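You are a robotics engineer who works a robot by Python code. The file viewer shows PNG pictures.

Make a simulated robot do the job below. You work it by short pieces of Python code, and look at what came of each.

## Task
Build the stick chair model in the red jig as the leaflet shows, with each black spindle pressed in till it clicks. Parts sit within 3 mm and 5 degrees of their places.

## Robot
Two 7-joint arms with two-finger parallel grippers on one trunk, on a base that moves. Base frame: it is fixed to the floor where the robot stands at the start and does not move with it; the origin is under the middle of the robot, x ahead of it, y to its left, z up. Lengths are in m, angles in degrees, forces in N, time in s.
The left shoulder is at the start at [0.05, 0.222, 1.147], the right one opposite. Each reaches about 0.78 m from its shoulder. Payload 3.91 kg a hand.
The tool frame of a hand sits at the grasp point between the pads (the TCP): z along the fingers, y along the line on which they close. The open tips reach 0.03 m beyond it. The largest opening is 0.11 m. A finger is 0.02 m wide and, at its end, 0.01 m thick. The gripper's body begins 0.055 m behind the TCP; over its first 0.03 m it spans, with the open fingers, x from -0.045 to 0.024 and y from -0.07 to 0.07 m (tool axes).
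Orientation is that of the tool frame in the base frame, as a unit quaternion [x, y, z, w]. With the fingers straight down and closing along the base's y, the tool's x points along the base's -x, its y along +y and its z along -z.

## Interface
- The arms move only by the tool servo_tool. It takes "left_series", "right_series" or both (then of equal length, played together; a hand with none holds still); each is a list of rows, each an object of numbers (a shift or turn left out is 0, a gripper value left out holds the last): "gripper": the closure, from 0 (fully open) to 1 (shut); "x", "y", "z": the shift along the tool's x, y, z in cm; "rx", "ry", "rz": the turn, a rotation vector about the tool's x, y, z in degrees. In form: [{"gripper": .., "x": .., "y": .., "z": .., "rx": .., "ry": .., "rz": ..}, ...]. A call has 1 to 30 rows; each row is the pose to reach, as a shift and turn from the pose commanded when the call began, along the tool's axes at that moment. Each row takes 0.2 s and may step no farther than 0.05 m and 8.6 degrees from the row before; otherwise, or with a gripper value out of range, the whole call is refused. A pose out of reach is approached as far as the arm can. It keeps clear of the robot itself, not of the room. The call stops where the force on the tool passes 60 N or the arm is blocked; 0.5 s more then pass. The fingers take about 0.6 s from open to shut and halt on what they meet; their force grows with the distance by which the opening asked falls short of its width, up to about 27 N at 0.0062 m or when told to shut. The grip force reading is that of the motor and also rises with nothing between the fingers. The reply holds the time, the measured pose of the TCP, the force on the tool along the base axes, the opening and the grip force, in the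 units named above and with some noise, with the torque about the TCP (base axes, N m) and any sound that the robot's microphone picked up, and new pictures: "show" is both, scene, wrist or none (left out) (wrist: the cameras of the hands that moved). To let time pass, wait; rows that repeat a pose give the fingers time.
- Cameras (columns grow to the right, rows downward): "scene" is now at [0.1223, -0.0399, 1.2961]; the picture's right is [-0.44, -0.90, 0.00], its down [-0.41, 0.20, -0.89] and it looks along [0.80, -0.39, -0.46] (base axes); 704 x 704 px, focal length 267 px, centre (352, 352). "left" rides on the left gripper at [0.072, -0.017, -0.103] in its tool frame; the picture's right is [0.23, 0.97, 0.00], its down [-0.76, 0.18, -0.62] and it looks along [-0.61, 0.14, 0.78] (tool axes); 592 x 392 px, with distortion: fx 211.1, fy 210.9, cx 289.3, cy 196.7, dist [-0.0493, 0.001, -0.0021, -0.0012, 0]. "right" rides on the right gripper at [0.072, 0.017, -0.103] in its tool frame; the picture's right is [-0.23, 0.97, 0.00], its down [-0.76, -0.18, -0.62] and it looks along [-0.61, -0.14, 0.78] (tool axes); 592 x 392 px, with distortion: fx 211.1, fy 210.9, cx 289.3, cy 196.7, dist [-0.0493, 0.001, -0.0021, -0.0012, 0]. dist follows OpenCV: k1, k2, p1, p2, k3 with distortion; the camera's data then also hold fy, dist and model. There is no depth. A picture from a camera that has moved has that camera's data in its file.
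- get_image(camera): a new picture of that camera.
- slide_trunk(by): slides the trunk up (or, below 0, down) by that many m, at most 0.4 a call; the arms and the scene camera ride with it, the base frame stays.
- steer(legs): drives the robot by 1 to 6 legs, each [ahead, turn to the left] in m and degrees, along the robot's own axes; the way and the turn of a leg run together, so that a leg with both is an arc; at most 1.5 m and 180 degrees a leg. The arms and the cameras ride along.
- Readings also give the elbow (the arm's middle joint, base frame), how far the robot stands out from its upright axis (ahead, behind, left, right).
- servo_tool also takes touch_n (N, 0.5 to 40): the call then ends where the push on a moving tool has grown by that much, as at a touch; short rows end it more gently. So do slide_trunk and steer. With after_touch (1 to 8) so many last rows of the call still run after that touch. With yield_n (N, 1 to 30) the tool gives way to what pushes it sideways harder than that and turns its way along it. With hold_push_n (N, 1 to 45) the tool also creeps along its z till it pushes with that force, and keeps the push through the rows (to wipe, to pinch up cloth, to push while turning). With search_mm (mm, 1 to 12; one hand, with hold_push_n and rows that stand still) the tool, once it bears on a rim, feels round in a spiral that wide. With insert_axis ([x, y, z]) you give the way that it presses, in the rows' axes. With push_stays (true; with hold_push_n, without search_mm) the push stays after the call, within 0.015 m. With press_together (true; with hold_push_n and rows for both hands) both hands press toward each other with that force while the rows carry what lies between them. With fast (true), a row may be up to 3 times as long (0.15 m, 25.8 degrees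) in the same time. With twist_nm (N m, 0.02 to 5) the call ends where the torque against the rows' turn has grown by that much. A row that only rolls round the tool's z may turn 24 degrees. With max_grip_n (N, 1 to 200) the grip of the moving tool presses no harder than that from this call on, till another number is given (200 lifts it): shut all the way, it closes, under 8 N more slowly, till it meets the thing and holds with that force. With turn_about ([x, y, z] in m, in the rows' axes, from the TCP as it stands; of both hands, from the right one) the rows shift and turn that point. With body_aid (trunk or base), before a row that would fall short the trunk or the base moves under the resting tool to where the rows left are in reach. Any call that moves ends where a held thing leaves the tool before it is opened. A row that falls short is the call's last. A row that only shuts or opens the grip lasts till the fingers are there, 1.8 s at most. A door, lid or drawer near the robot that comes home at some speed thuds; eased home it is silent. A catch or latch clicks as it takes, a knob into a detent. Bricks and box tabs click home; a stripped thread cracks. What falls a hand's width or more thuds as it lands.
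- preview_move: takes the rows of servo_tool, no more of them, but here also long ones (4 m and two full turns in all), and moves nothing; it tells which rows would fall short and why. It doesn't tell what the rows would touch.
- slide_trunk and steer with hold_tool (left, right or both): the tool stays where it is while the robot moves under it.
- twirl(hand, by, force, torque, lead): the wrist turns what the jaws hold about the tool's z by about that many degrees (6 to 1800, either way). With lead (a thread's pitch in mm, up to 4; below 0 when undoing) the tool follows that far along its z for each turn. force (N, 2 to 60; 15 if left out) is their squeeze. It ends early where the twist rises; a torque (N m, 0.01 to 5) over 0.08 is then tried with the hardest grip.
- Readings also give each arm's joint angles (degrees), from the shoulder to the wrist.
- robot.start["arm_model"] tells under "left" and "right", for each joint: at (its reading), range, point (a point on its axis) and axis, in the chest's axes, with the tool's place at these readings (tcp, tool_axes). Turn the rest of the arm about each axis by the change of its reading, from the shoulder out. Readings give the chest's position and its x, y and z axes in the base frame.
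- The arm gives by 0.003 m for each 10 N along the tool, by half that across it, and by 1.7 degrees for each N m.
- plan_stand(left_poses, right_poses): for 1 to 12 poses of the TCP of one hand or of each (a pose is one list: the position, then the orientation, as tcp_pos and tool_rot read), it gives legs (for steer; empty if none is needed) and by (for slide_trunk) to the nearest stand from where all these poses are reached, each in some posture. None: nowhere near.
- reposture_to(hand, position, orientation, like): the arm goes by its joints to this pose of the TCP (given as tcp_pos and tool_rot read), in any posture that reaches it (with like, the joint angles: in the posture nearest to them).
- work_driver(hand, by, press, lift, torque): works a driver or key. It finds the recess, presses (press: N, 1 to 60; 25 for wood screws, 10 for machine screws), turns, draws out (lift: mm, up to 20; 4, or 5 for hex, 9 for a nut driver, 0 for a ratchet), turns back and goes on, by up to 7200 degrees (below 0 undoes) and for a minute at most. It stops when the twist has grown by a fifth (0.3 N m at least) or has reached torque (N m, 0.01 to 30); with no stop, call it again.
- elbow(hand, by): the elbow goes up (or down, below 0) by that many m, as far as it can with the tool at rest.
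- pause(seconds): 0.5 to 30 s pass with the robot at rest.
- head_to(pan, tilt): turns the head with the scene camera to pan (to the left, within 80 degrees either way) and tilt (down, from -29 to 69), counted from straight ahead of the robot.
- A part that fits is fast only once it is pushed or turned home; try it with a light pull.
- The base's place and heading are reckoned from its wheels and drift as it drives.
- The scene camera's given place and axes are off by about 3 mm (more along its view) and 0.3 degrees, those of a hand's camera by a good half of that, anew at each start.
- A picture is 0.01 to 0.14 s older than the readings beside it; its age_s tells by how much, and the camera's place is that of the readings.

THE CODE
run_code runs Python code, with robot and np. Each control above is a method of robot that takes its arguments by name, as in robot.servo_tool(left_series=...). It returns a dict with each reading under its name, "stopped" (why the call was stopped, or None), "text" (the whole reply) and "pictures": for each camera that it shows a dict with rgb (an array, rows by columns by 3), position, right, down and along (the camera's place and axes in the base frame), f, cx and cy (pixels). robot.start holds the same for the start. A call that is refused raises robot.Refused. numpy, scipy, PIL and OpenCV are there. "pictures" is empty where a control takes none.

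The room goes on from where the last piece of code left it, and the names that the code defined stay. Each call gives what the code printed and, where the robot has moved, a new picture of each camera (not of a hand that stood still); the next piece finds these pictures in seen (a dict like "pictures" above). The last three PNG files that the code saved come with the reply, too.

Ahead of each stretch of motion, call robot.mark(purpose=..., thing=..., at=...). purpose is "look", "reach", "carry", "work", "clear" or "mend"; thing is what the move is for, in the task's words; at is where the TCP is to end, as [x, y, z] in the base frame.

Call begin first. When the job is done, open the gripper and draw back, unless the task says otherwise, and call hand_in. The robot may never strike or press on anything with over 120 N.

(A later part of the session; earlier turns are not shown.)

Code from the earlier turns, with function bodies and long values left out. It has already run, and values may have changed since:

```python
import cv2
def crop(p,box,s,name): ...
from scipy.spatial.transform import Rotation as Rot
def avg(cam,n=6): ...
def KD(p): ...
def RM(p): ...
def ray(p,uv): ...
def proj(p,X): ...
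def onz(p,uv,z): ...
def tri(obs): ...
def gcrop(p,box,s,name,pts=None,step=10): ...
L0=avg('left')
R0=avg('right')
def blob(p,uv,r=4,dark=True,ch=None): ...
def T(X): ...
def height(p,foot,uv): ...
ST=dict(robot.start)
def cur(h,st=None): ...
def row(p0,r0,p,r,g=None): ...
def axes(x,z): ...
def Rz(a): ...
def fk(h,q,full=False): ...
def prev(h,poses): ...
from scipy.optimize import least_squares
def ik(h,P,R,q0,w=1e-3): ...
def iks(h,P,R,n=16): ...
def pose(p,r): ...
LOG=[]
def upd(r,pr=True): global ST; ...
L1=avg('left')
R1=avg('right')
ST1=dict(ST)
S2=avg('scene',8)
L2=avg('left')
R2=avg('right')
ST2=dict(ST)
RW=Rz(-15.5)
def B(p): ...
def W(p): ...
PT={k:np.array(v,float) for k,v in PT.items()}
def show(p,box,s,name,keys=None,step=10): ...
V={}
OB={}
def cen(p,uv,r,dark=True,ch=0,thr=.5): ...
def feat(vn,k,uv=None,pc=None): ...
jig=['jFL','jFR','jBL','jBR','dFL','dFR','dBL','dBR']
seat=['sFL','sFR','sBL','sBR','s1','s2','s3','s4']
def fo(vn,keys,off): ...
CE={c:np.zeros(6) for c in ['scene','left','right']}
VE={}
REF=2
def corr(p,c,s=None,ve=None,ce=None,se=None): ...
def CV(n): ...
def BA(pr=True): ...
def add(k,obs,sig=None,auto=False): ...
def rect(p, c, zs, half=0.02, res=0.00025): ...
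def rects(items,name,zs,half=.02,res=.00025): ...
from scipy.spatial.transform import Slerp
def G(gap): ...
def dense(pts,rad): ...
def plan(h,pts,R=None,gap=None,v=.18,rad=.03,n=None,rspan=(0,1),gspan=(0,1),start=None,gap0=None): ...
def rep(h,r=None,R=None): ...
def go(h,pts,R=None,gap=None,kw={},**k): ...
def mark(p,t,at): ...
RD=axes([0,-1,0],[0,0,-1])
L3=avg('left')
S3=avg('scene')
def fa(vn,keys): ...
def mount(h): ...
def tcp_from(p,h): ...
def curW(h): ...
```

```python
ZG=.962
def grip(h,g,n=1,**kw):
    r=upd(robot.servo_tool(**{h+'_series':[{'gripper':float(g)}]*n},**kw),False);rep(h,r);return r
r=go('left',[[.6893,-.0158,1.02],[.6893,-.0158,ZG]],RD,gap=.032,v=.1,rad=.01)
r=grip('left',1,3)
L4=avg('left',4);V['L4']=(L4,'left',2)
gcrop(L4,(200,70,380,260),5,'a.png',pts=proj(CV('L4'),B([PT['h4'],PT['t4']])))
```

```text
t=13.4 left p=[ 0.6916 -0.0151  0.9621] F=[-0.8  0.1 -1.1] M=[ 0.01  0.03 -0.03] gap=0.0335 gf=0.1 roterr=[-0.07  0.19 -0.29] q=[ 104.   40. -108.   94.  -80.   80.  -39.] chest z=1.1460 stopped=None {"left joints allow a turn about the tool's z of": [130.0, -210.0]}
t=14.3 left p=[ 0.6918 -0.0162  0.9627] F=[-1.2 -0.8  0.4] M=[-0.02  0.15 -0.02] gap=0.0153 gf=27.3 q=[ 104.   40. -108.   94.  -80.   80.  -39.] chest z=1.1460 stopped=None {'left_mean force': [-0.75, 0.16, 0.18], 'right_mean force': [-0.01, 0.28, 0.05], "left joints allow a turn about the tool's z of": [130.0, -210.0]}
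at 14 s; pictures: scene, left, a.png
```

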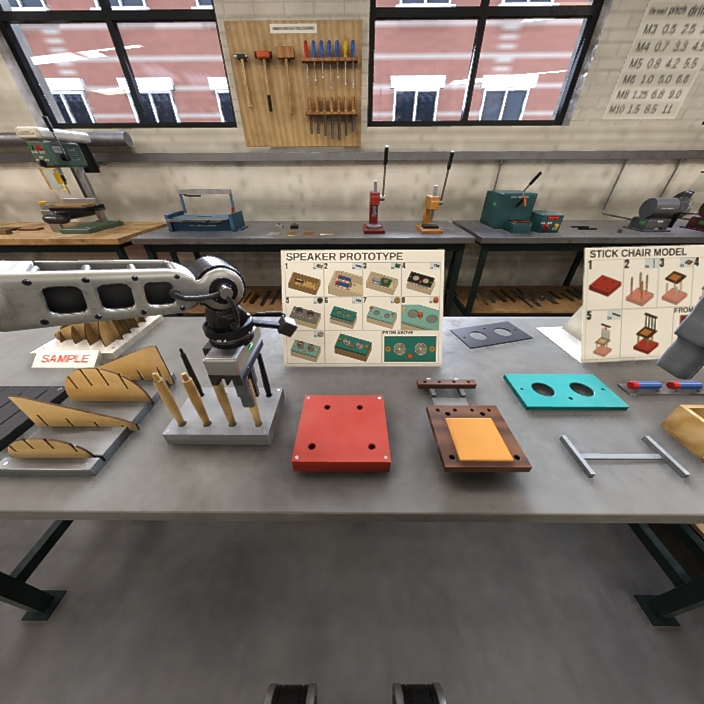

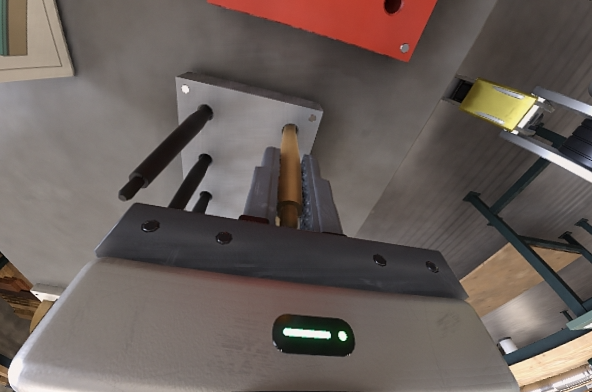

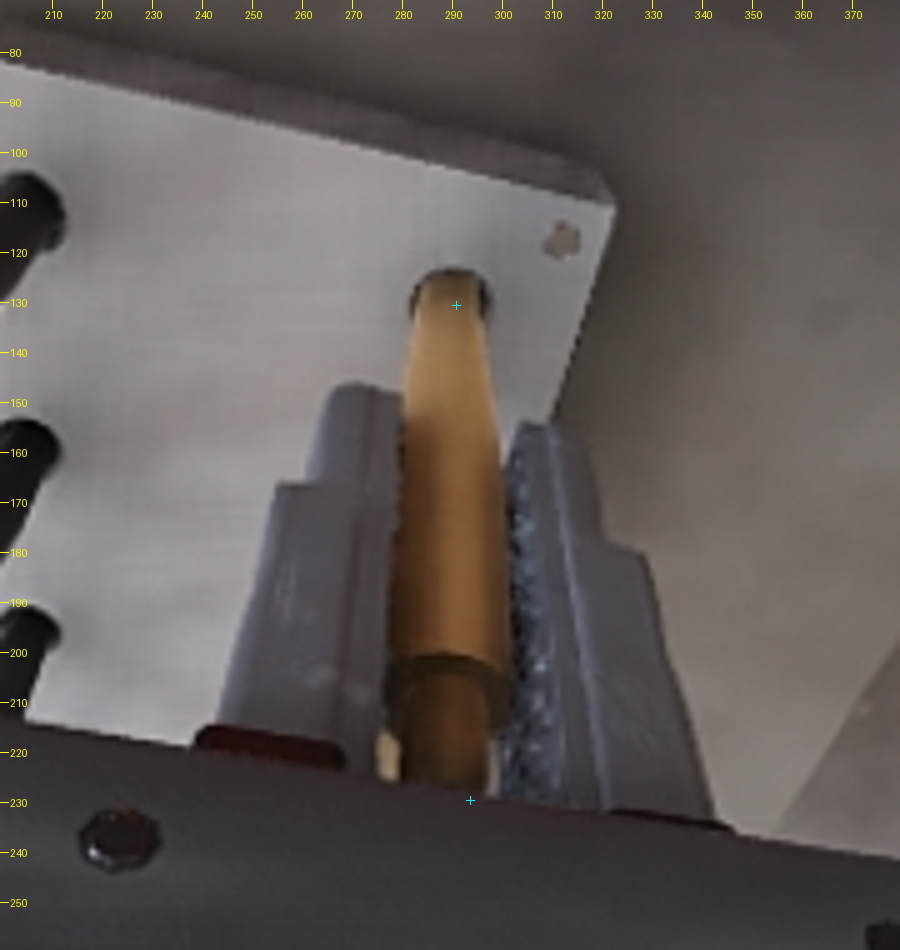

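```python
from scipy import ndimage as ni
def flat(q,c,half,res=.0002):
    a=np.arange(-half,half+1e-9,res);A,Bb=np.meshgrid(a,a)
    X=np.c_[c[0]-Bb.ravel(),c[1]-A.ravel(),np.full(A.size,c[2])]   # up = +u, right = -v
    uv=proj(q,B(X)).reshape(*A.shape,2).astype(np.float32)
    return cv2.remap(q['rgb'].astype(np.float32),uv[...,0],uv[...,1],cv2.INTER_CUBIC,borderMode=cv2.BORDER_REPLICATE),a
def circ(q,c,rad,rng=.003,res=.0002):
    im,a=flat(q,c,rad+rng+.002,res);im=ni.gaussian_filter(im,(1.5,1.5,0));gy,gx=np.gradient(im,axis=(0,1))
    n=int(rng/res);m=(len(a)-1)/2;o=np.arange(-n,n+1);OX,OY=np.meshgrid(o,o);S=[]
    for t in np.arange(36)*np.pi/18:
        g=(gx*np.cos(t)+gy*np.sin(t));g=np.sqrt((g**2).sum(2)).astype(np.float32)
        S.append(cv2.remap(g,(m+OX+rad/res*np.cos(t)).astype(np.float32),(m+OY+rad/res*np.sin(t)).astype(np.float32),cv2.INTER_LINEAR))
    S=np.array(S);sc=np.sqrt(S).mean(0);i,j=np.unravel_index(sc.argmax(),sc.shape)
    if min(i,j)==0 or max(i,j)==2*n:return None,0,0
    di=.5*(sc[i-1,j]-sc[i+1,j])/(sc[i-1,j]-2*sc[i,j]+sc[i+1,j]);dj=.5*(sc[i,j-1]-sc[i,j+1])/(sc[i,j-1]-2*sc[i,j]+sc[i,j+1])
    c0=(a[0]+a[-1])/2
    return np.array([c[0]-c0-(i-n+di)*res,c[1]-c0-(j-n+dj)*res,c[2]]),sc[i,j],np.percentile(S[:,i,j],20)
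for v,k in [('L3','jFL'),('L2','jFR'),('L4','dkBR'),('L4','dkFR'),('L4','dFL'),('S1','sBL'),('S1','s1'),('L1','sFL'),('L1','s2'),('S1','r1')]:
    rs=np.arange(.0024,.0075,.0002);o=[circ(CV(v),PT[k],r) for r in rs];i=np.argmax([x[1] for x in o]);print(v,k,rs[i],(o[i][0]-PT[k])*1e3,o[i][1:])
mark('carry','first leg',[*PT['jFR'][:2],ZG])
p,_=curW('left')
r=go('left',[p+[0,0,.062],[.645,-.2,ZG+.055],[*PT['jFR'][:2],ZG+.04]],RD,v=.14,rad=.025)
L5=avg('left',4);V['L5']=(L5,'left',2);S5=avg('scene',4);V['S5']=(S5,'scene',2)
show(CV('L5'),(130,40,400,260),4,'a.png',keys=jig)
rects([(CV('S5'),PT['jFR']),(CV('L5'),PT['jFR']),(corr(avg('right',4),'right'),PT['jFR'])],'b.png',(.855,1.01),res=.0002)
```

```text
L3 jFL 0.006000000000000002 [ 0.3177 -0.2563  0.    ] (np.float32(4.361219), np.float32(16.071978))
L2 jFR 0.0062000000000000015 [-0.0201  0.086   0.    ] (np.float32(3.733518), np.float32(13.05685))
L4 dkBR 0.003 [0.7379 0.1674 0.    ] (np.float32(5.309785), np.float32(23.568417))
L4 dkFR 0.0034000000000000002 [ 0.5566 -0.0251  0.    ] (np.float32(2.7731757), np.float32(4.9007173))
L4 dFL 0.0028 [ 0.071  -0.0329  0.    ] (np.float32(3.8641226), np.float32(10.252705))
S1 sBL 0.005000000000000001 [ 0.4227 -0.1268  0.    ] (np.float32(4.3287005), np.float32(14.80542))
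S1 s1 0.004200000000000001 [ 0.3914 -0.0249  0.    ] (np.float32(4.227709), np.float32(14.426226))
L1 sFL 0.0052000000000000015 [ 0.1131 -0.0326  0.    ] (np.float32(2.995582), np.float32(4.6481576))
L1 s2 0.004 [0.1456 0.2773 0.    ] (np.float32(3.3906233), np.float32(10.266271))
S1 r1 0.004400000000000001 [0.2266 0.0123 0.    ] (np.float32(3.903201), np.float32(12.496587))
t=17.0 left p=[ 0.6341 -0.2364  1.0006] F=[-0.3 -0.2 -1. ] M=[-0.01 -0.   -0.04] gap=0.0153 gf=26.8 roterr=[ 0.17 -0.43  0.17] q=[ 106.    7. -101.   87.  -74.   82.  -12.] chest z=1.1457 stopped=None {"left joints allow a turn about the tool's z of": [160.0, -210.0]}
at 17 s; pictures: scene, left, a.png, b.png
```

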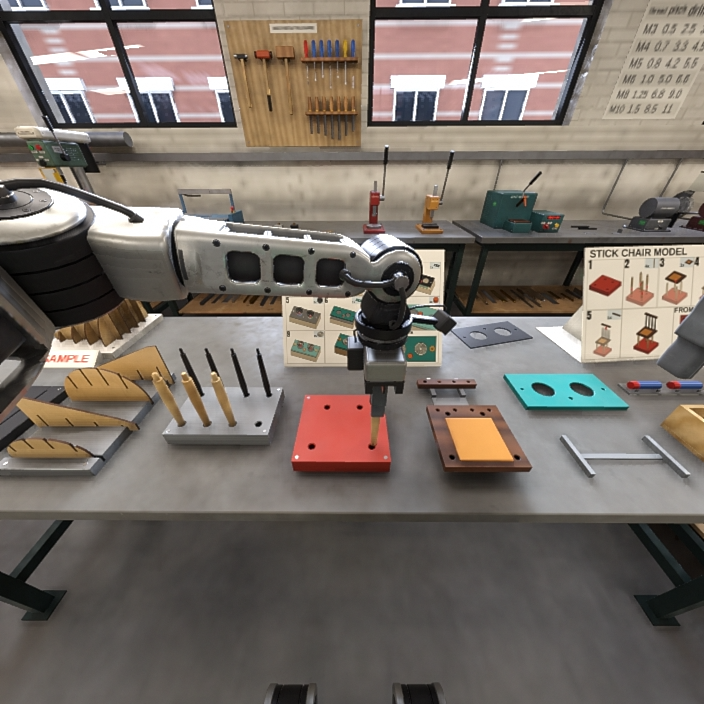

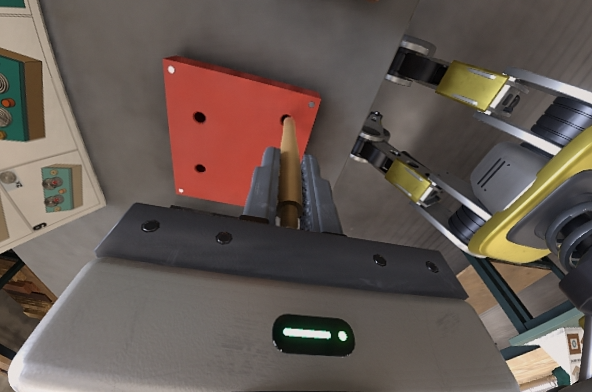

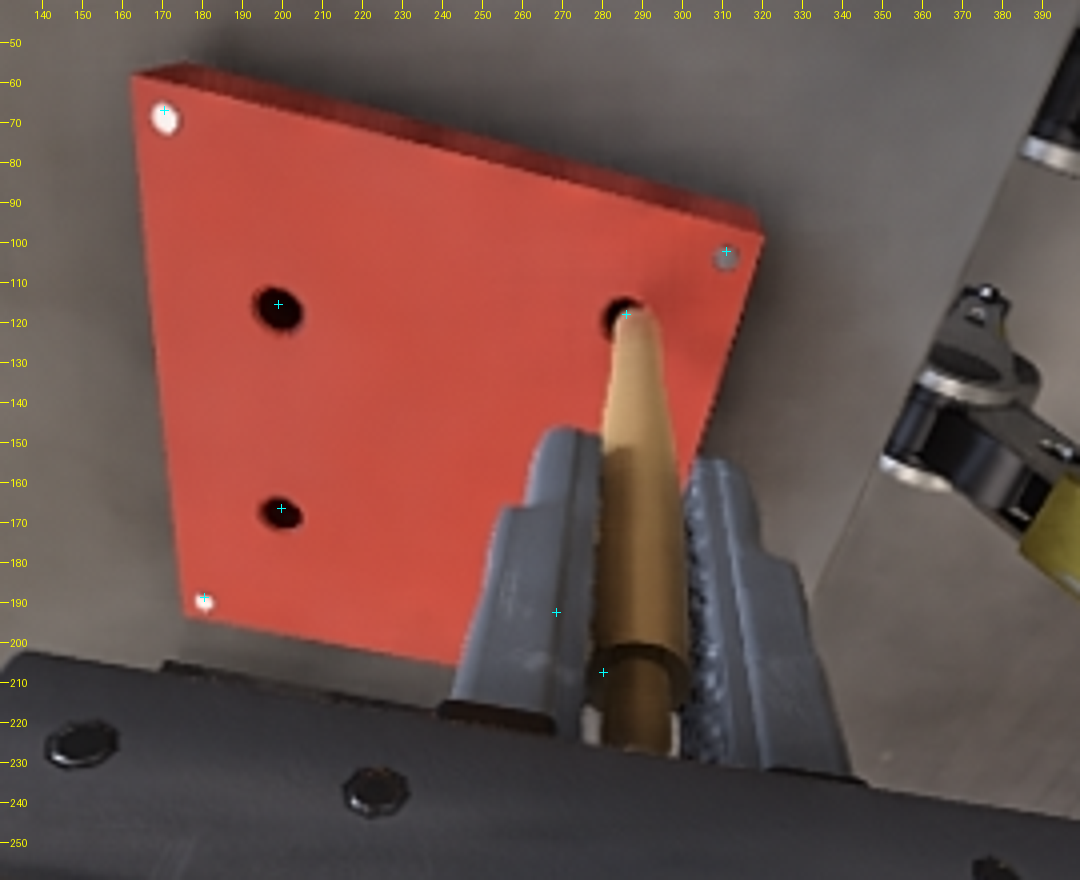

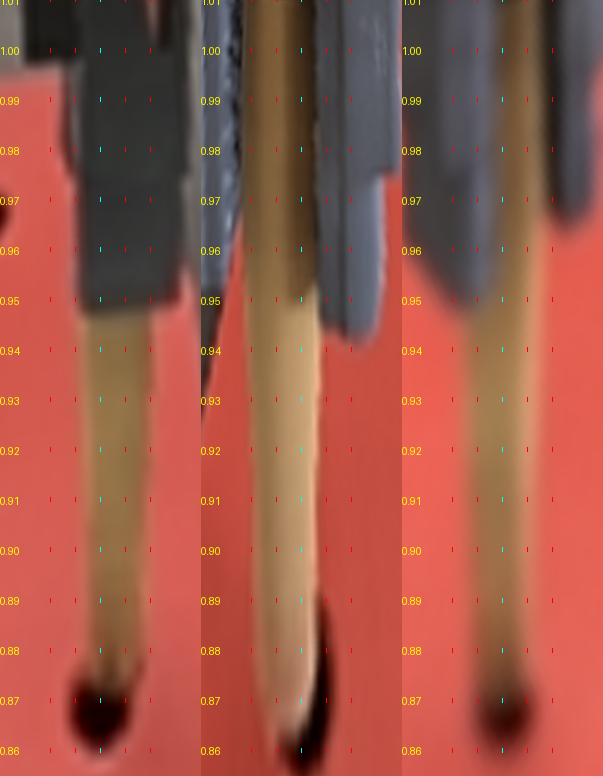

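```python
CR={'j':.0061,'d':.003}
def det(vn,keys,rng=.003,rad=None):
    q=CV(vn)
    for k in keys:
        uv=proj(q,B(PT[k]))[0];H,Wd=q['rgb'].shape[:2]
        if not(8<uv[0]<Wd-8 and 8<uv[1]<H-8):continue
        X,sc,lo=circ(q,PT[k],rad or CR.get(k,CR.get(k[0])),rng)
        if X is not None and lo>3.5:OB[vn,k]=proj(q,B(X))[0]
det('L5',['jBL','jBR','dBL','dBR','dFR']);det('L4',['dkBR','dkFR','dFL']);det('L3',['dkBR','dkFR','dFL','jFL']);det('S5',['jFL','jBL','jBR','dFL','dFR','dkBR'])
BA(False)
for k in ['t4','h4']+jig[:4]:print(k,PT[k])
print(CE)
def comp(a,rel): return a[0]+a[1].apply(rel[0]),a[1]*rel[1]
def relp(a,b): return a[1].inv().apply(np.array(b[0])-a[0]),a[1].inv()*b[1]
def rd(st,h='left'):
    p,r=cur(h,st);return W(p),RW.inv()*r
c2=rd(ST2);c3=comp(c2,relp(rd(ST2),([.690,-.0158,1.04],RD)));c4=comp(c3,relp(tcp_from(L3,'left'),([.6893,-.0158,ZG],RD)));c5=comp(c4,relp(tcp_from(L4,'left'),([.6376,-.2341,ZG+.04],RD)))
def dif(a,c): return np.round(np.r_[(a[0]-c[0])*1e3,(a[1]*c[1].inv()).as_rotvec(degrees=True)],2)
for c,st,v in [(c2,LOG[2],'L2'),(c3,LOG[3],'L3'),(c4,LOG[4],'L4'),(c4,LOG[5],'L4'),(c5,LOG[6],'L5')]:
    P_,O_=fk('left',st['left_joint angles']);Mc=np.array(st['chest axes']).T
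    f=(W(Mc@P_+st['chest position']),RW.inv()*Rot.from_matrix(Mc@O_))
    print(v,c[0],'read',dif(rd(st),c),'cam',dif(tcp_from(V[v][0],'left'),c),'vis',dif(tcp_from(corr(V[v][0],'left',2,VE[v],np.zeros(6)),'left'),c),'fk',dif(f,c))
def edges(q,c,z,half=.014,wr=(.007,.019),dz=.003):
    im,a,zz,n=rect(dict(q,rgb=q['rgb'].astype(np.float32)),c,(z-dz,z+dz),half,.0001)
    pr=ni.gaussian_filter1d(im.mean(0),3,axis=0);g=np.linalg.norm(np.gradient(pr,axis=0),axis=1)
    S=np.sqrt(g[:,None]*g[None,:]);w=a[None,:]-a[:,None];S[(w<wr[0])|(w>wr[1])]=0
    i,j=np.unravel_index(S.argmax(),S.shape);return (a[i]+a[j])/2,a[j]-a[i],n
R5=corr(avg('right',4),'right',2,VE['R2'])
for z in [.885,.895,.905,.92,.935]:
    print(z,[(np.round(np.array(e[:2])*1e3,1),np.round(e[2],2)) for e in [edges(q,PT['jFR'],z) for q in [CV('S5'),CV('L5'),R5]]])
```

```text
t4 [ 0.6892 -0.0162  0.9979]
h4 [ 0.6889 -0.0162  0.8704]
jFL [ 0.6384 -0.1259  0.8696]
jFR [ 0.6374 -0.2335  0.8696]
jBL [ 0.7327 -0.147   0.8696]
jBR [ 0.732  -0.2145  0.8696]
{'scene': array([-2.0102,  0.7438,  0.446 , -0.0467,  0.0124,  0.2338]), 'left': array([ 0.3612, -0.5606, -2.1627,  0.0509,  0.0139,  0.0496]), 'right': array([1.5348, 0.422 , 0.8082, 0.044 , 0.089 , 0.1159])}
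L2 [ 0.6833 -0.1644  1.1609] read [0. 0. 0. 0. 0. 0.] cam [-0.66 -0.54  0.03 -0.07 -0.04  0.02] vis [-0.7  -0.61 -0.06 -0.05 -0.03  0.04] fk [-0.28  0.33 -0.82  0.02 -0.05  0.01]
L3 [ 0.69   -0.0158  1.04  ] read [-2.28  1.57 -0.7   0.   -0.    0.13] cam [-1.33 -0.87 -0.88 -0.08  0.09  0.23] vis [-1.41 -0.7  -0.68 -0.07  0.12  0.18] fk [-1.73  1.   -1.04 -0.04  0.06  0.16]
L4 [ 0.6907 -0.0148  0.9629] read [ 1.08 -0.04 -0.38 -0.08  0.09 -0.11] cam [ 1.07 -1.35 -0.19 -0.23  0.37 -0.11] vis [ 0.71 -1.16 -0.32 -0.22  0.39 -0.08] fk [ 0.76  0.3  -1.3  -0.12  0.24 -0.13]
L4 [ 0.6907 -0.0148  0.9629] read [ 0.6  -0.17 -0.18 -0.31  0.55 -0.2 ] cam [ 1.07 -1.35 -0.19 -0.23  0.37 -0.11] vis [ 0.71 -1.16 -0.32 -0.22  0.39 -0.08] fk [ 0.09  0.05 -1.05 -0.05  0.48 -0.19]
L5 [ 0.6367 -0.233   1.001 ] read [-3.69 -3.02 -1.55  0.06  0.   -0.04] cam [-2.59 -3.35 -0.36 -0.06 -0.05  0.06] vis [-2.28 -3.9  -0.45 -0.09 -0.08  0.07] fk [-2.74 -3.35 -1.64 -0.09  0.02 -0.03]
0.885 [(array([ 2.9, 10.5]), array([-0.12, -0.99])), (array([-3.5, 12.6]), array([0.99, 0.17])), (array([-1.4,  9.7]), array([ 0.79, -0.61]))]
0.895 [(array([ 3.4, 10.3]), array([-0.12, -0.99])), (array([-3.4, 13.2]), array([0.99, 0.17])), (array([-1.7,  9.9]), array([ 0.79, -0.61]))]
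0.905 [(array([ 3.5, 10.8]), array([-0.12, -0.99])), (array([-3.5, 12.7]), array([0.99, 0.17])), (array([-1.8,  9.7]), array([ 0.79, -0.61]))]
0.92 [(array([ 4.2, 11.1]), array([-0.12, -0.99])), (array([-3.5, 13.8]), array([0.99, 0.17])), (array([-2.2, 10.3]), array([ 0.79, -0.61]))]
0.935 [(array([ 4. , 13.3]), array([-0.12, -0.99])), (array([-3.7, 14.9]), array([0.99, 0.17])), (array([-1.6, 10.5]), array([ 0.79, -0.61]))]
at 17 s; pictures: none, as the robot has not moved
```

```python
def loc(p,c,keys,rng=.004,pr=True,stand=None):
    stand=REF if stand is None else stand
    q=corr(p,c,stand);ob=[]
    for k in keys:
        uv=proj(q,B(PT[k]))[0];H,Wd=q['rgb'].shape[:2]
        if not(8<uv[0]<Wd-8 and 8<uv[1]<H-8):continue
        X,sc,lo=circ(q,PT[k],CR.get(k,CR.get(k[0])),rng)
        if X is not None and lo>3.5:ob.append((k,proj(q,B(X))[0]))
    if not ob: print('no features');return q
    X=B([PT[k] for k,_ in ob]);U=np.array([u for _,u in ob])
    s=least_squares(lambda x:np.r_[((proj(corr(p,c,stand,x),X)-U)/.2).ravel(),x/[.6,.6,.6,.08,.08,.08]],np.zeros(6),loss='soft_l1',f_scale=2)
    q=corr(p,c,stand,s.x)
    if c!='scene':q['tcp']=tcp_from(corr(p,c,stand,s.x,np.zeros(6)),c)
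    if pr:print(' loc',c,[k for k,_ in ob],'max res %.2f'%np.abs(proj(q,X)-U).max(),np.round(s.x,2),q['tcp'][0] if 'tcp' in q else '')
    return q
def axis_off(qs,c,zs,wr=(.007,.019)):
    out=[]
    for z in zs:
        E=[edges(q,c,z,wr=wr) for q in qs];d=np.linalg.lstsq(np.array([e[2] for e in E]),np.array([e[0] for e in E]),rcond=None)[0]
        print('  z',z,'off mm',np.round(d*1e3,2),'w',[round(e[1]*1e3,1) for e in E]);out.append(d)
    return np.array(out)
def rel(h,d,R=None,**k):
    p,r=curW(h);d=np.atleast_2d(np.array(d,float));return go(h,[p+x for x in d],R,**k)
r=rel('left',[.0031,.0026,-.007],n=2)
l=loc(avg('left',4),'left',['jBL','jBR','dBL','dBR','dFR']);s=loc(avg('scene',4),'scene',['jFL','jBL','jBR','dFL','dFR','dkBR'])
axis_off([l,s],PT['jFR'],[.88,.89,.905,.92])
rects([(s,PT['jFR']),(l,PT['jFR'])],'b.png',(.855,1.01),res=.0002)
```

```text
t=17.6 left p=[ 0.6387 -0.2329  0.9936] F=[0.  0.6 0.5] M=[ 0.   -0.01 -0.01] gap=0.0153 gf=27.3 q=[ 105.    8. -102.   87.  -74.   81.  -13.] chest z=1.1457 stopped=None {"left joints allow a turn about the tool's z of": [160.0, -210.0]}
 loc left ['jBL', 'jBR', 'dBL', 'dBR', 'dFR'] max res 0.33 [ 0.66  0.4  -0.03  0.01 -0.06  0.14] [ 0.6391 -0.2323  0.9936]
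 loc scene ['jFL', 'jBL', 'jBR', 'dFL', 'dFR', 'dkBR'] max res 0.15 [ 0.03 -0.   -0.07  0.01  0.   -0.04] 
  z 0.88 off mm [2.   1.48] w [np.float64(11.6), np.float64(10.4)]
  z 0.89 off mm [1.87 1.59] w [np.float64(12.4), np.float64(10.2)]
  z 0.905 off mm [1.74 1.71] w [np.float64(12.2), np.float64(11.0)]
  z 0.92 off mm [1.78 1.75] w [np.float64(13.1), np.float64(11.9)]
at 18 s; pictures: scene, left, b.png
```

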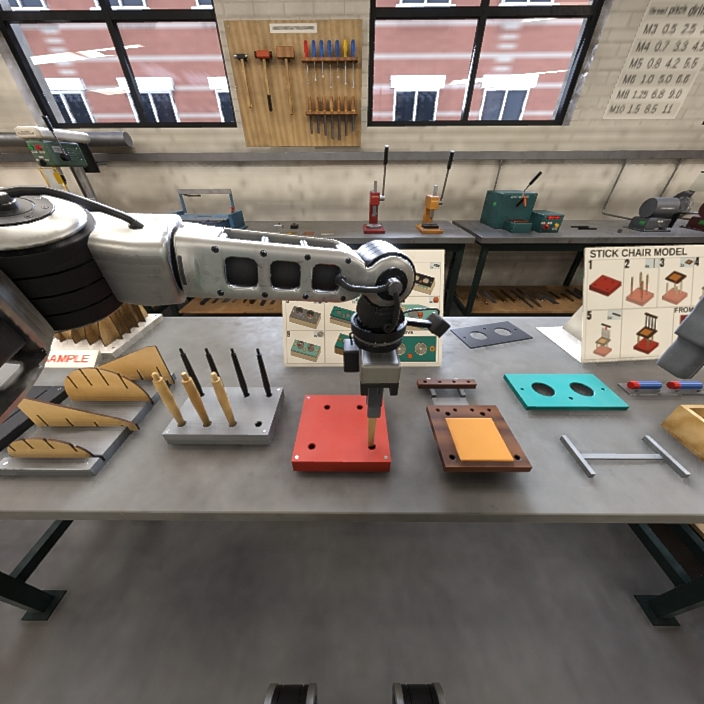

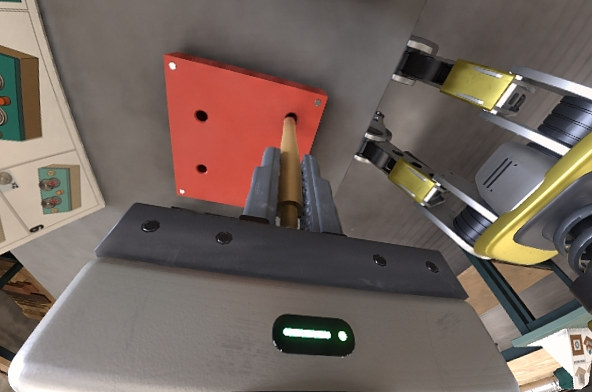

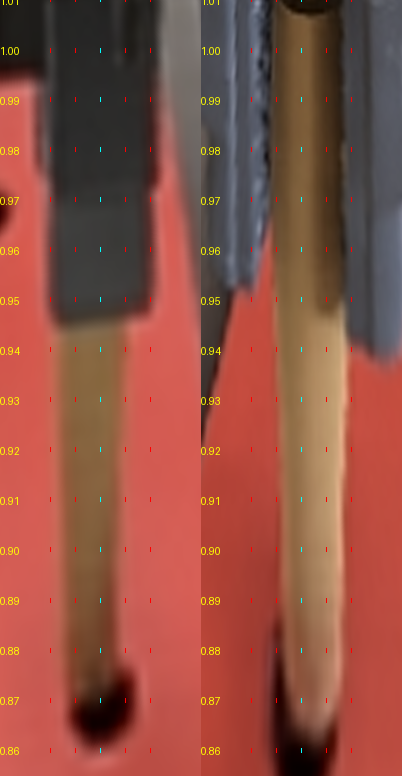

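```python
for i in range(2):
    r=upd(robot.pause(seconds=.5),False);rep('left',r,RD)
    l=loc(avg('left',3),'left',['jBL','jBR','dBL','dBR','dFR']);s=loc(avg('scene',3),'scene',['jFL','jBL','jBR','dFL','dFR','dkBR'])
    axis_off([l,s],PT['jFR'],[.885,.92]);print(rd(ST)[0])
```

```text
t=18.1 left p=[ 0.6386 -0.2329  0.9937] F=[ 0.7 -0.1 -0.9] M=[ 0.    0.02 -0.02] gap=0.0153 gf=27.0 roterr=[ 0.2  -0.36  0.11] q=[ 105.    8. -102.   87.  -74.   81.  -13.] chest z=1.1457 stopped=None {'left_mean force': [0.31, 0.38, -0.21], 'right_mean force': [-0.19, 0.32, 0.32]}
 loc left ['jBL', 'jBR', 'dBL', 'dBR', 'dFR'] max res 0.34 [ 0.59  0.36  0.04  0.02 -0.07  0.15] [ 0.639  -0.2323  0.9938]
 loc scene ['jFL', 'jBL', 'jBR', 'dFL', 'dFR', 'dkBR'] max res 0.14 [ 0.05 -0.05 -0.04 -0.    0.01 -0.02] 
  z 0.885 off mm [1.89 1.54] w [np.float64(11.6), np.float64(10.1)]
  z 0.92 off mm [1.69 1.71] w [np.float64(13.1), np.float64(12.0)]
[ 0.6385 -0.2319  0.9932]
t=18.6 left p=[ 0.6385 -0.233   0.9938] F=[-0.2 -0.8 -0.2] M=[-0.02 -0.03 -0.03] gap=0.0153 gf=26.8 roterr=[ 0.2  -0.37  0.1 ] q=[ 105.    8. -102.   87.  -74.   81.  -13.] chest z=1.1457 stopped=None {'left_mean force': [-0.16, -0.15, -0.33], 'right_mean force': [-0.12, 0.05, 0.26]}
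 loc left ['jBL', 'jBR', 'dBL', 'dBR', 'dFR'] max res 0.33 [ 0.64  0.35  0.01  0.02 -0.07  0.16] [ 0.639  -0.2324  0.9939]
 loc scene ['jFL', 'jBL', 'jBR', 'dFL', 'dFR', 'dkBR'] max res 0.14 [ 0.05 -0.05 -0.03 -0.    0.01 -0.02] 
  z 0.885 off mm [1.87 1.39] w [np.float64(11.7), np.float64(10.0)]
  z 0.92 off mm [1.66 1.62] w [np.float64(13.2), np.float64(11.8)]
[ 0.6384 -0.232   0.9932]
at 19 s; pictures: scene
```

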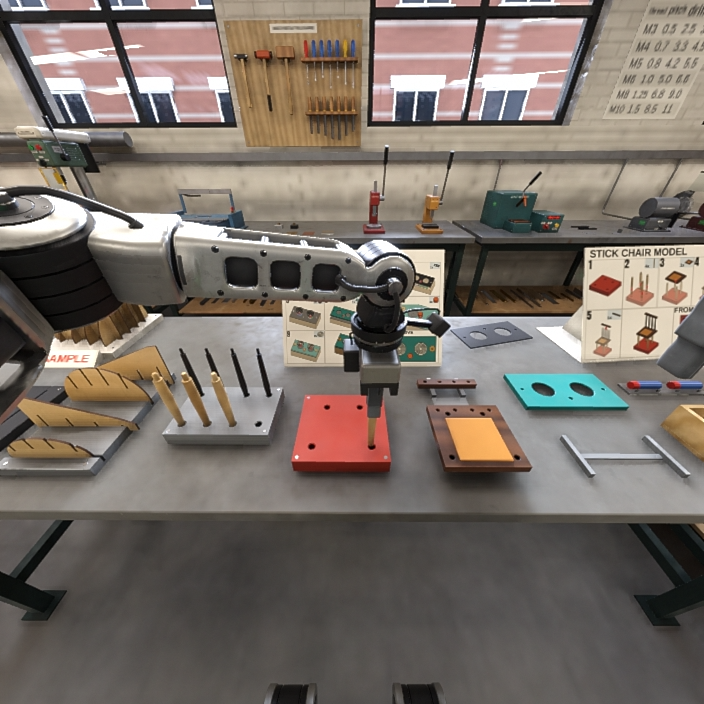

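```python
r=rel('left',[[-.0012,-.0009,-.003],[-.0012,-.0009,-.036]],v=.03,rad=.002,kw=dict(touch_n=4))
rep('left',R=RD)
l=loc(avg('left',3),'left',['jBL','jBR','dBL','dBR','dFR']);s=loc(avg('scene',3),'scene',['jFL','jBL','dFL','dFR','dkBR'])
axis_off([l,s],PT['jFR'],[.885,.905])
rects([(s,PT['jFR']),(l,PT['jFR'])],'b.png',(.855,1.01),res=.0002)
```

```text
t=20.0 left p=[ 0.6378 -0.2324  0.9867] F=[-0.2 -0.7  1. ] M=[-0.05  0.08 -0.01] gap=0.0153 gf=26.5 q=[ 105.    8. -102.   88.  -75.   80.  -13.] chest z=1.1457 stopped=stopped in row 4 (left hand): the force on the tool changed by as much as was asked; the commanded pose now lies on the row's line, as far along as the tool got {"left joints allow a turn about the tool's z of": [160.0, -210.0], 'stopped in row 4 (left hand)': "the force on the tool changed by as much as was asked; the commanded pose now lies on the row's line, as far along as the tool got"}
t=20.0 left p=[ 0.6378 -0.2324  0.9867] F=[-0.2 -0.7  1. ] M=[-0.05  0.08 -0.01] gap=0.0153 gf=26.5 roterr=[-0.14 -0.48  0.1 ] q=[ 105.    8. -102.   88.  -75.   80.  -13.] chest z=1.1457
 loc left ['jBL', 'jBR', 'dBL', 'dBR', 'dFR'] max res 0.21 [ 0.45  0.15  0.37  0.02 -0.05  0.05] [ 0.6382 -0.2321  0.9871]
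 loc scene ['jFL', 'jBL', 'dFL', 'dFR', 'dkBR'] max res 0.17 [ 0.05 -0.03 -0.03 -0.    0.01 -0.02] 
  z 0.885 off mm [1.58 0.07] w [np.float64(12.3), np.float64(9.5)]
  z 0.905 off mm [1.   1.44] w [np.float64(12.2), np.float64(10.3)]
at 20 s; pictures: scene, left, b.png
```

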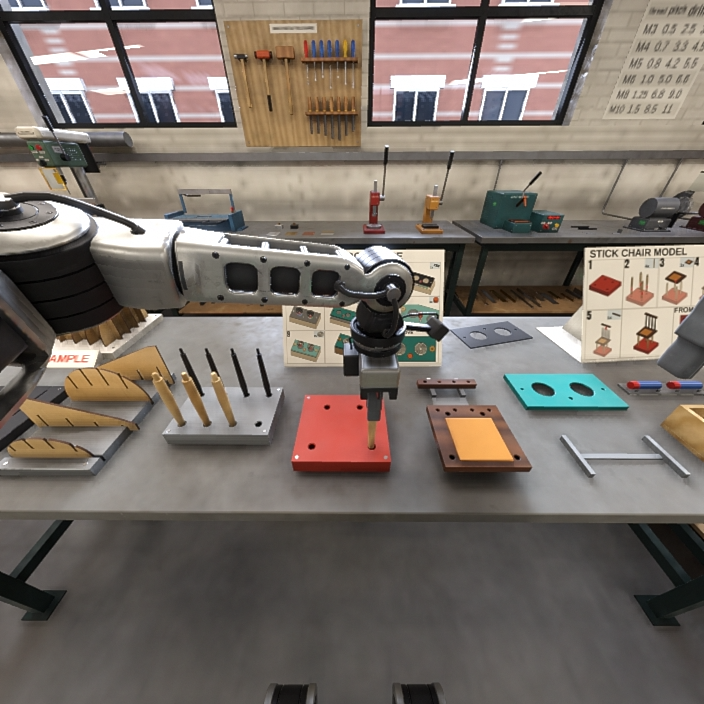

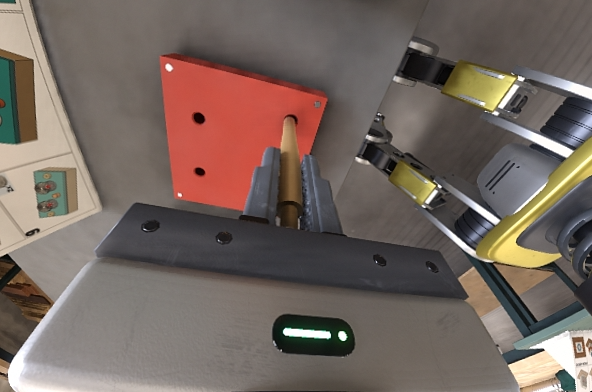

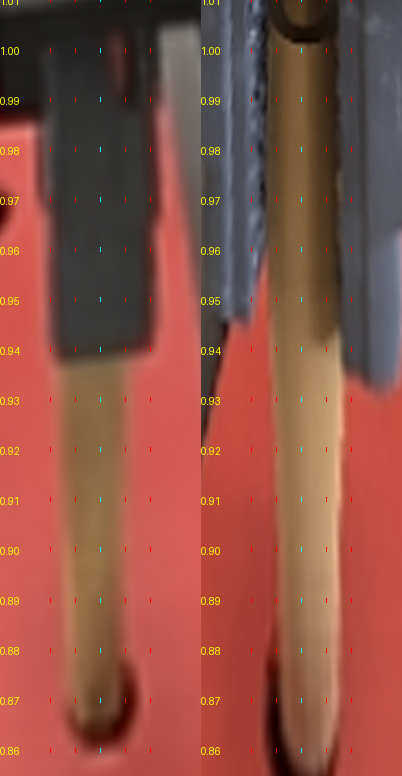

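```python
def rep(h,r=None,R=None):
    p,rr=curW(h);s='t=%.1f %s p=%s F=%s M=%s gap=%.4f gf=%.1f'%(ST['time_s'],h,np.round(p,4),np.round(W(ST[h+'_ft_force']),1),np.round(W(ST[h+'_moment']),2),ST[h+'_finger_gap'],ST[h+'_grip_force'])
    if R is not None:s+=' roterr=%s'%np.round((rr*R.inv()).as_rotvec(degrees=True),2)
    s+=' q=%s cz=%.4f'%(np.round(ST[h+'_joint angles']).astype(int),ST['chest position'][2])
    if r is not None:
        ex={k:v for k,v in r.items() if k not in robot.start and k!='taken' and 'joints allow' not in k and 'mean force' not in k and not k.startswith('stopped')}
        if h+'_mean force' in r:s+=' Fmean=%s'%np.round(W(r[h+'_mean force']),1)
        s+=' stopped=%s %s'%(r['stopped'] and r['stopped'][:400].replace("; the commanded pose now lies on the row's line, as far along as the tool got",''),ex or '')
        ex=[l for l in r['text'].split('\n') if l.split(':')[0] not in r]
        if ex:s+=' '+str(ex)
    print(s)
r=rel('left',[[-.0009,-.0009,-.0005],[-.0009,-.0009,-.029]],v=.03,rad=.001,kw=dict(touch_n=7))
rep('left',R=RD)
l=loc(avg('left',3),'left',['jBL','jBR','dBL','dBR','dFR']);s=loc(avg('scene',3),'scene',['jFL','jBL','dFL','dFR','dkBR'])
axis_off([l,s],PT['jFR'],[.885,.905])
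rects([(s,PT['jFR']),(l,PT['jFR'])],'b.png',(.855,1.01),res=.0002)
```

```text
t=22.0 left p=[ 0.6361 -0.2334  0.9619] F=[ 0.  -1.2  1. ] M=[-0.05  0.04  0.01] gap=0.0154 gf=27.4 q=[ 102    7 -104   88  -77   79  -12] cz=1.1456 stopped=stopped in row 6 (left hand): the force on the tool changed by as much as was asked 
t=22.0 left p=[ 0.6361 -0.2334  0.9619] F=[ 0.  -1.2  1. ] M=[-0.05  0.04  0.01] gap=0.0154 gf=27.4 roterr=[ 0.35 -0.36  0.03] q=[ 102    7 -104   88  -77   79  -12] cz=1.1456
 loc left ['jBL', 'jBR', 'dBL', 'dBR', 'dFR'] max res 0.30 [ 1.69  0.7   0.55  0.02 -0.07  0.04] [ 0.6376 -0.2322  0.9625]
 loc scene ['jFL', 'jBL', 'dFL', 'dFR', 'dkBR'] max res 0.21 [-0.05 -0.02 -0.06 -0.    0.01 -0.02] 
  z 0.885 off mm [ 0.37 -0.5 ] w [np.float64(12.7), np.float64(10.7)]
  z 0.905 off mm [0.25 0.73] w [np.float64(14.4), np.float64(12.5)]
at 22 s; pictures: scene, left, b.png
```

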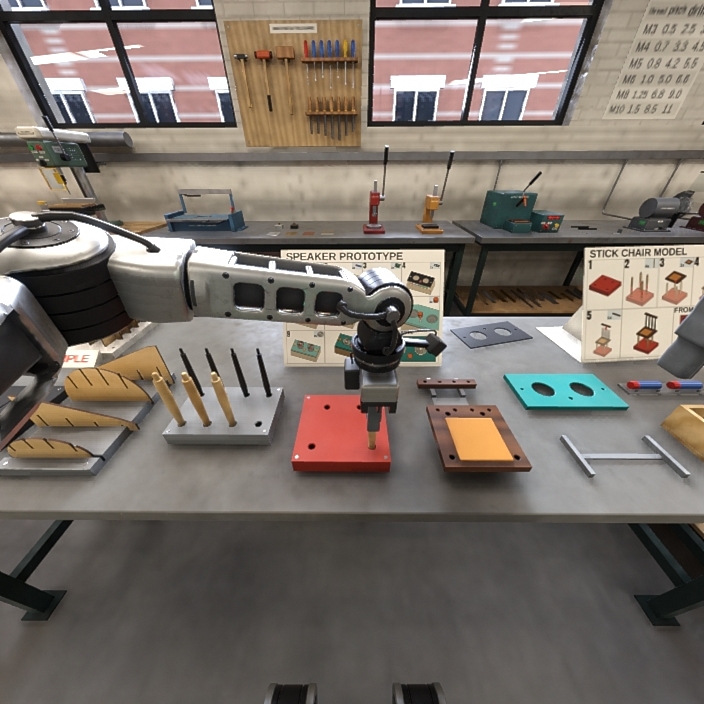

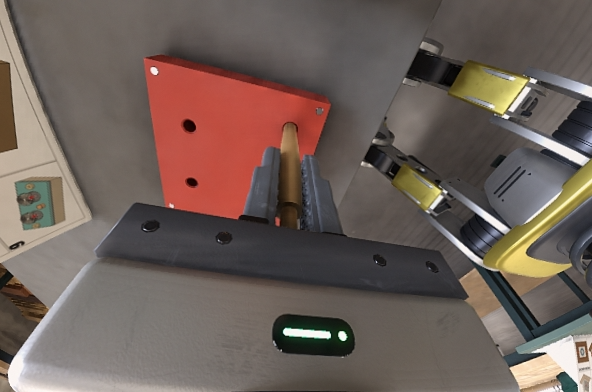

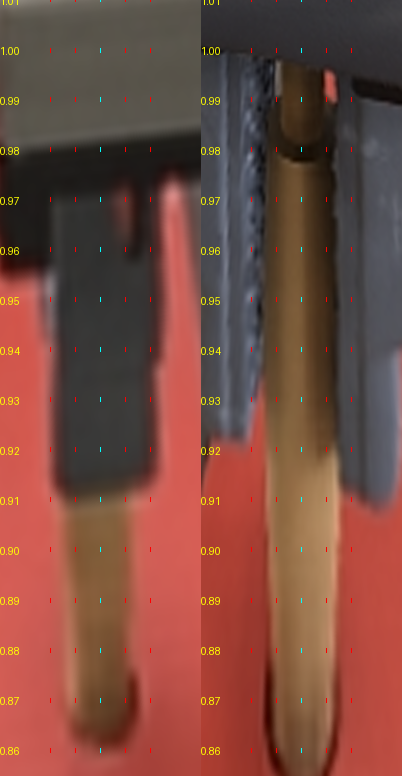

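```python
CR.update({'h':.0061,'g':.006})
mark('clear','first leg',l['tcp'][0])
r=grip('left',G(.04))
def reach_leg(k,name,l):
    p=l['tcp'][0];t=np.r_[PT[k][:2],ZG]
    mark('reach',name,t)
    go('left',[p+[0,.045,.04],t+[0,-.075,.045],t+[0,-.012,.035],t],RD,gap=.04,v=.2,rad=.03,start=l['tcp'])
    l=loc(avg('left',3),'left',['dkBR','dkFR','h4','dFL']);return l
l=reach_leg('t3','second leg',l)
print(PT['t3'])
s=loc(avg('scene',4),'scene',jig[2:]+['jFL'])
gcrop(l,(150,10,400,260),4,'a.png',pts=proj(l,B([PT['h4'],PT['t3'],np.r_[PT['t3'][:2],.984],np.r_[PT['t3'][:2],.8696]])))
rr=loc(avg('right',4),'right',jig[2:]+['jFL'])
rects([(s,PT['jFR']),(rr,PT['jFR'])],'b.png',(.855,1.01),res=.0002)
```

```text
t=22.6 left p=[ 0.636  -0.2334  0.9618] F=[-0.6 -0.7  0.2] M=[-0.01 -0.    0.02] gap=0.0404 gf=0.0 q=[ 102    7 -104   88  -77   79  -12] cz=1.1457 Fmean=[-0.3 -0.4  0.4] stopped=None 
t=24.9 left p=[0.6875 0.0331 0.9627] F=[ 0.2 -0.8  0.1] M=[0.   0.   0.01] gap=0.0404 gf=0.0 roterr=[-0.02 -0.06  0.08] q=[ 104   47 -108   95  -82   82  -44] cz=1.1456 stopped=None 
 loc left ['dkBR', 'dkFR', 'h4'] max res 0.45 [ 0.77 -0.44  0.55 -0.02 -0.05  0.04] [0.6884 0.0328 0.9632]
[0.6901 0.0337 0.9973]
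 loc scene ['jBL', 'jBR', 'dFL', 'dFR', 'dBL', 'dBR', 'jFL'] max res 0.16 [-0.01 -0.03 -0.05  0.01 -0.   -0.02] 
 loc right ['jBL', 'jBR', 'dFL', 'dFR', 'jFL'] max res 0.42 [0.   0.49 0.1  0.05 0.   0.01] [ 0.506  -0.5134  1.178 ]
at 25 s; pictures: scene, left, a.png, b.png
```

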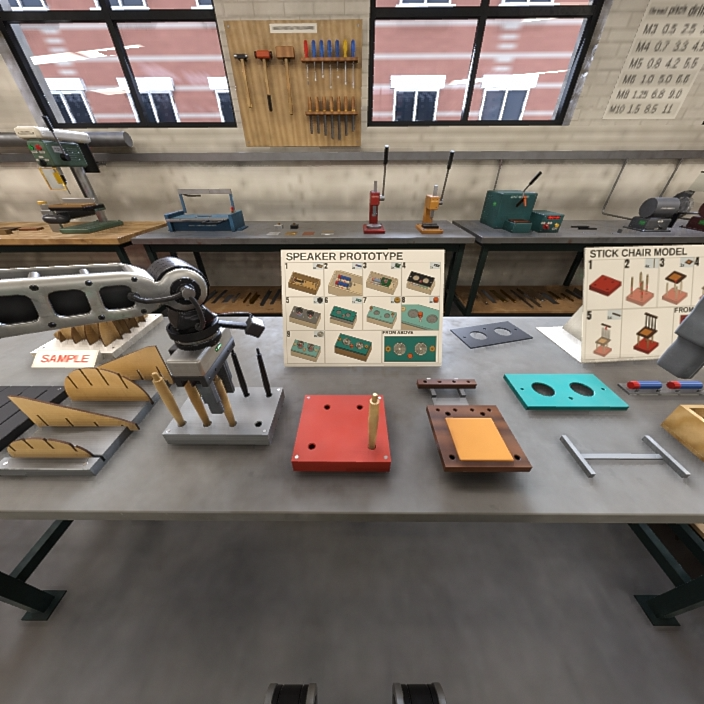

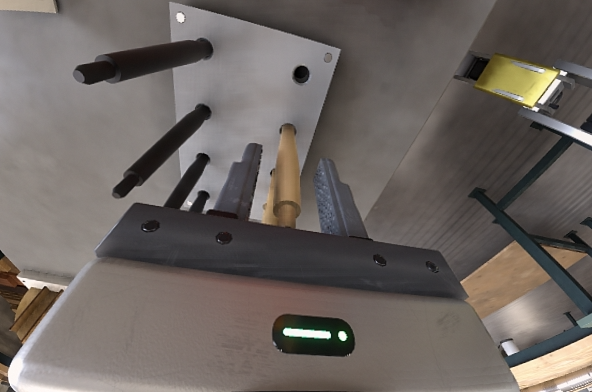

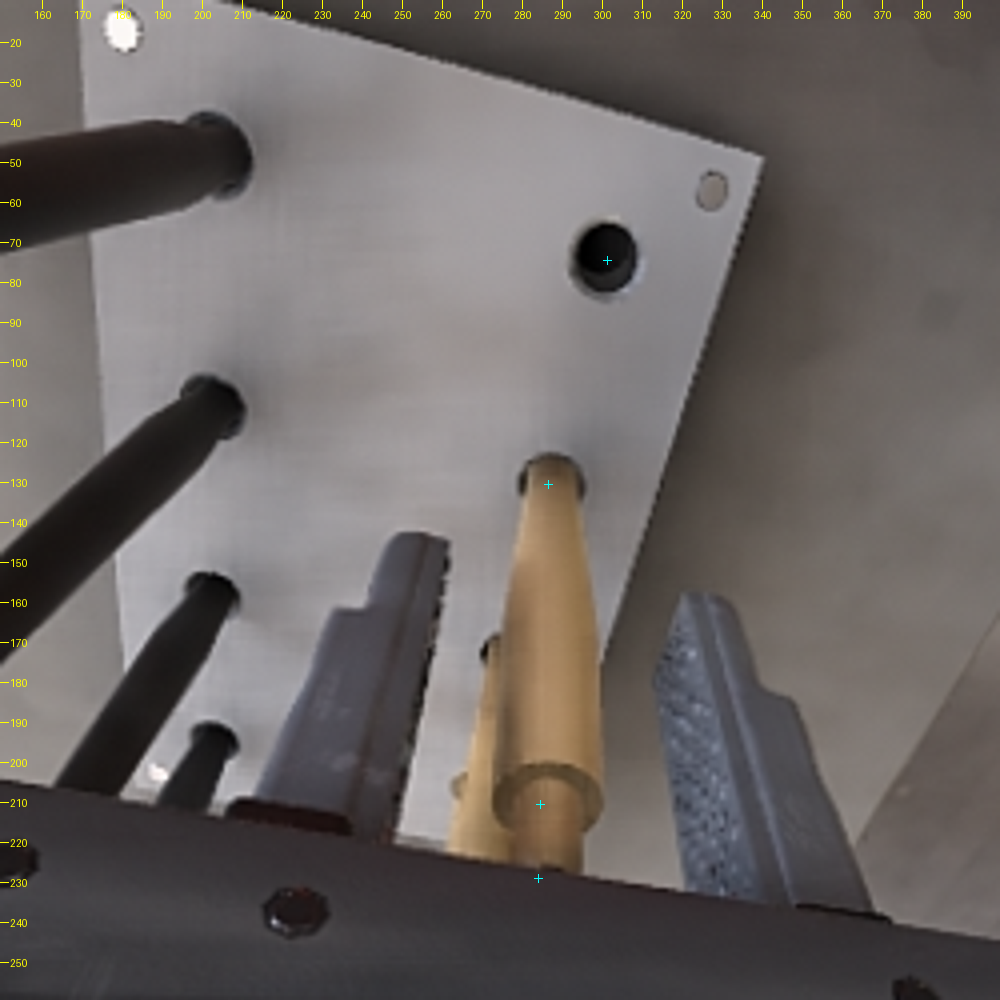

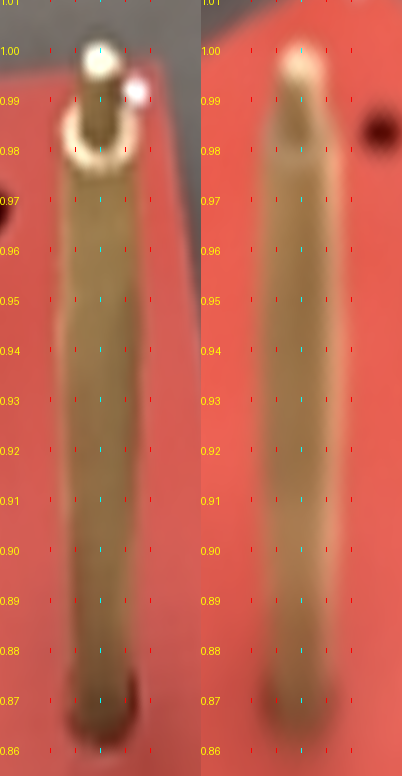

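```python
FREE=['jFL','jBL','jBR'];DOTS=['dFL','dFR','dBL','dBR']
def vis_ok(q,k):
    u,v=proj(q,B(PT[k]))[0]
    return not(v>196+(u-130)*.15 or (236<u<345 and v>140) or (276<u<302 and v>108))
def look_jig(hole,extra=[]):
    p=avg('left',3);q=corr(p,'left',REF)
    l=loc(p,'left',[k for k in FREE+DOTS+extra if k!=hole and vis_ok(q,k)])
    s=corr(avg('scene',4),'scene',REF,VE['S5'])
    d=axis_off([l,s],PT[hole],[.895,.905,.92])
    rects([(s,PT[hole]),(l,PT[hole])],'b.png',(.855,1.01),res=.0002)
    return l,s,d
def carry_leg(hole,name,l):
    grip('left',1,2)
    t=np.r_[PT[hole][:2],ZG];p=l['tcp'][0]
    mark('carry',name,t)
    go('left',[p+[0,0,.065],[p[0],-.075,ZG+.068],t+[0,0,.066],t+[0,0,.036]],RD,v=.14,rad=.022,start=l['tcp'])
    return look_jig(hole)
l,s,d=carry_leg('jBR','second leg',l)
```

```text
t=25.6 left p=[0.6875 0.0331 0.9626] F=[ 0.3 -1.  -0.6] M=[ 0.02 -0.01  0.05] gap=0.0155 gf=26.8 q=[ 104   47 -108   95  -82   82  -44] cz=1.1455 Fmean=[ 0.1  0.1 -0.1] stopped=None 
t=28.7 left p=[ 0.734  -0.2132  0.9961] F=[-1.3  0.1 -0.4] M=[-0.01 -0.    0.  ] gap=0.0155 gf=27.0 roterr=[-0.09 -0.14 -0.06] q=[ 101    3 -102   61  -75   86  -34] cz=1.1458 stopped=None 
 loc left ['dFL', 'dFR', 'dBR'] max res 0.65 [ 0.08 -0.16  1.49  0.1   0.01  0.07] [ 0.734  -0.2132  0.9978]
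  z 0.895 off mm [2.05 1.67] w [np.float64(11.8), np.float64(10.5)]
  z 0.905 off mm [1.77 1.73] w [np.float64(11.9), np.float64(7.6)]
  z 0.92 off mm [2.11 1.22] w [np.float64(12.5), np.float64(11.6)]
at 29 s; pictures: scene, left, b.png
```

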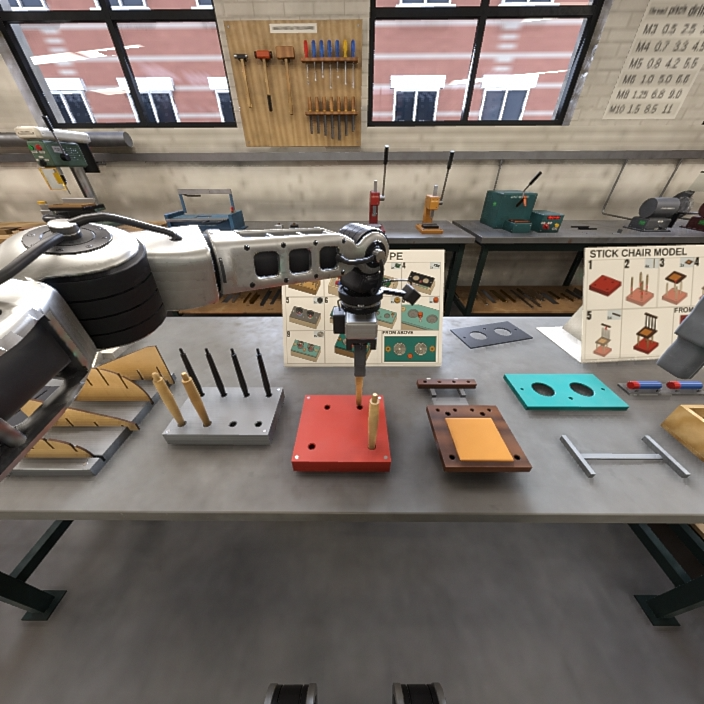

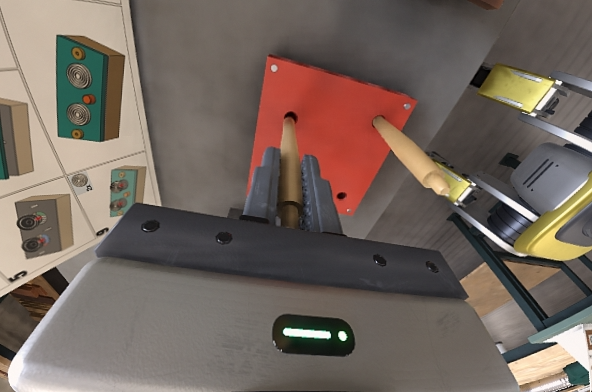

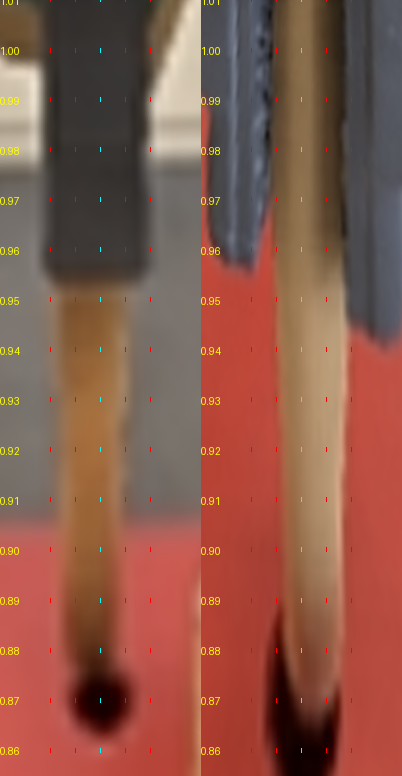

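```python
def insert_leg(d,l):
    dz=l['tcp'][0][2]-ZG+.004
    r=rel('left',[[-d[0],-d[1],-.003],[-d[0],-d[1],-dz]],v=.022,rad=.002,kw=dict(touch_n=8))
    return r
r=insert_leg([.002,.0017],l)
l,s,d=look_jig('jBR')
```

```text
t=31.6 left p=[ 0.7302 -0.2158  0.9625] F=[2.2 0.4 0.9] M=[ 0.02 -0.22  0.01] gap=0.0155 gf=27.4 q=[  98    3 -103   63  -77   82  -32] cz=1.1457 stopped=stopped in row 11 (left hand): the force on the tool changed by as much as was asked 
 loc left ['dFR', 'dBR'] max res 0.06 [ 0.94  0.42  0.13  0.03 -0.05 -0.01] [ 0.7311 -0.215   0.9626]
  z 0.895 off mm [-0.32  0.06] w [np.float64(14.0), np.float64(11.5)]
  z 0.905 off mm [-0.75  0.43] w [np.float64(14.5), np.float64(11.8)]
  z 0.92 off mm [-2.85 -1.79] w [np.float64(17.3), np.float64(19.0)]
at 32 s; pictures: scene, left, b.png
```

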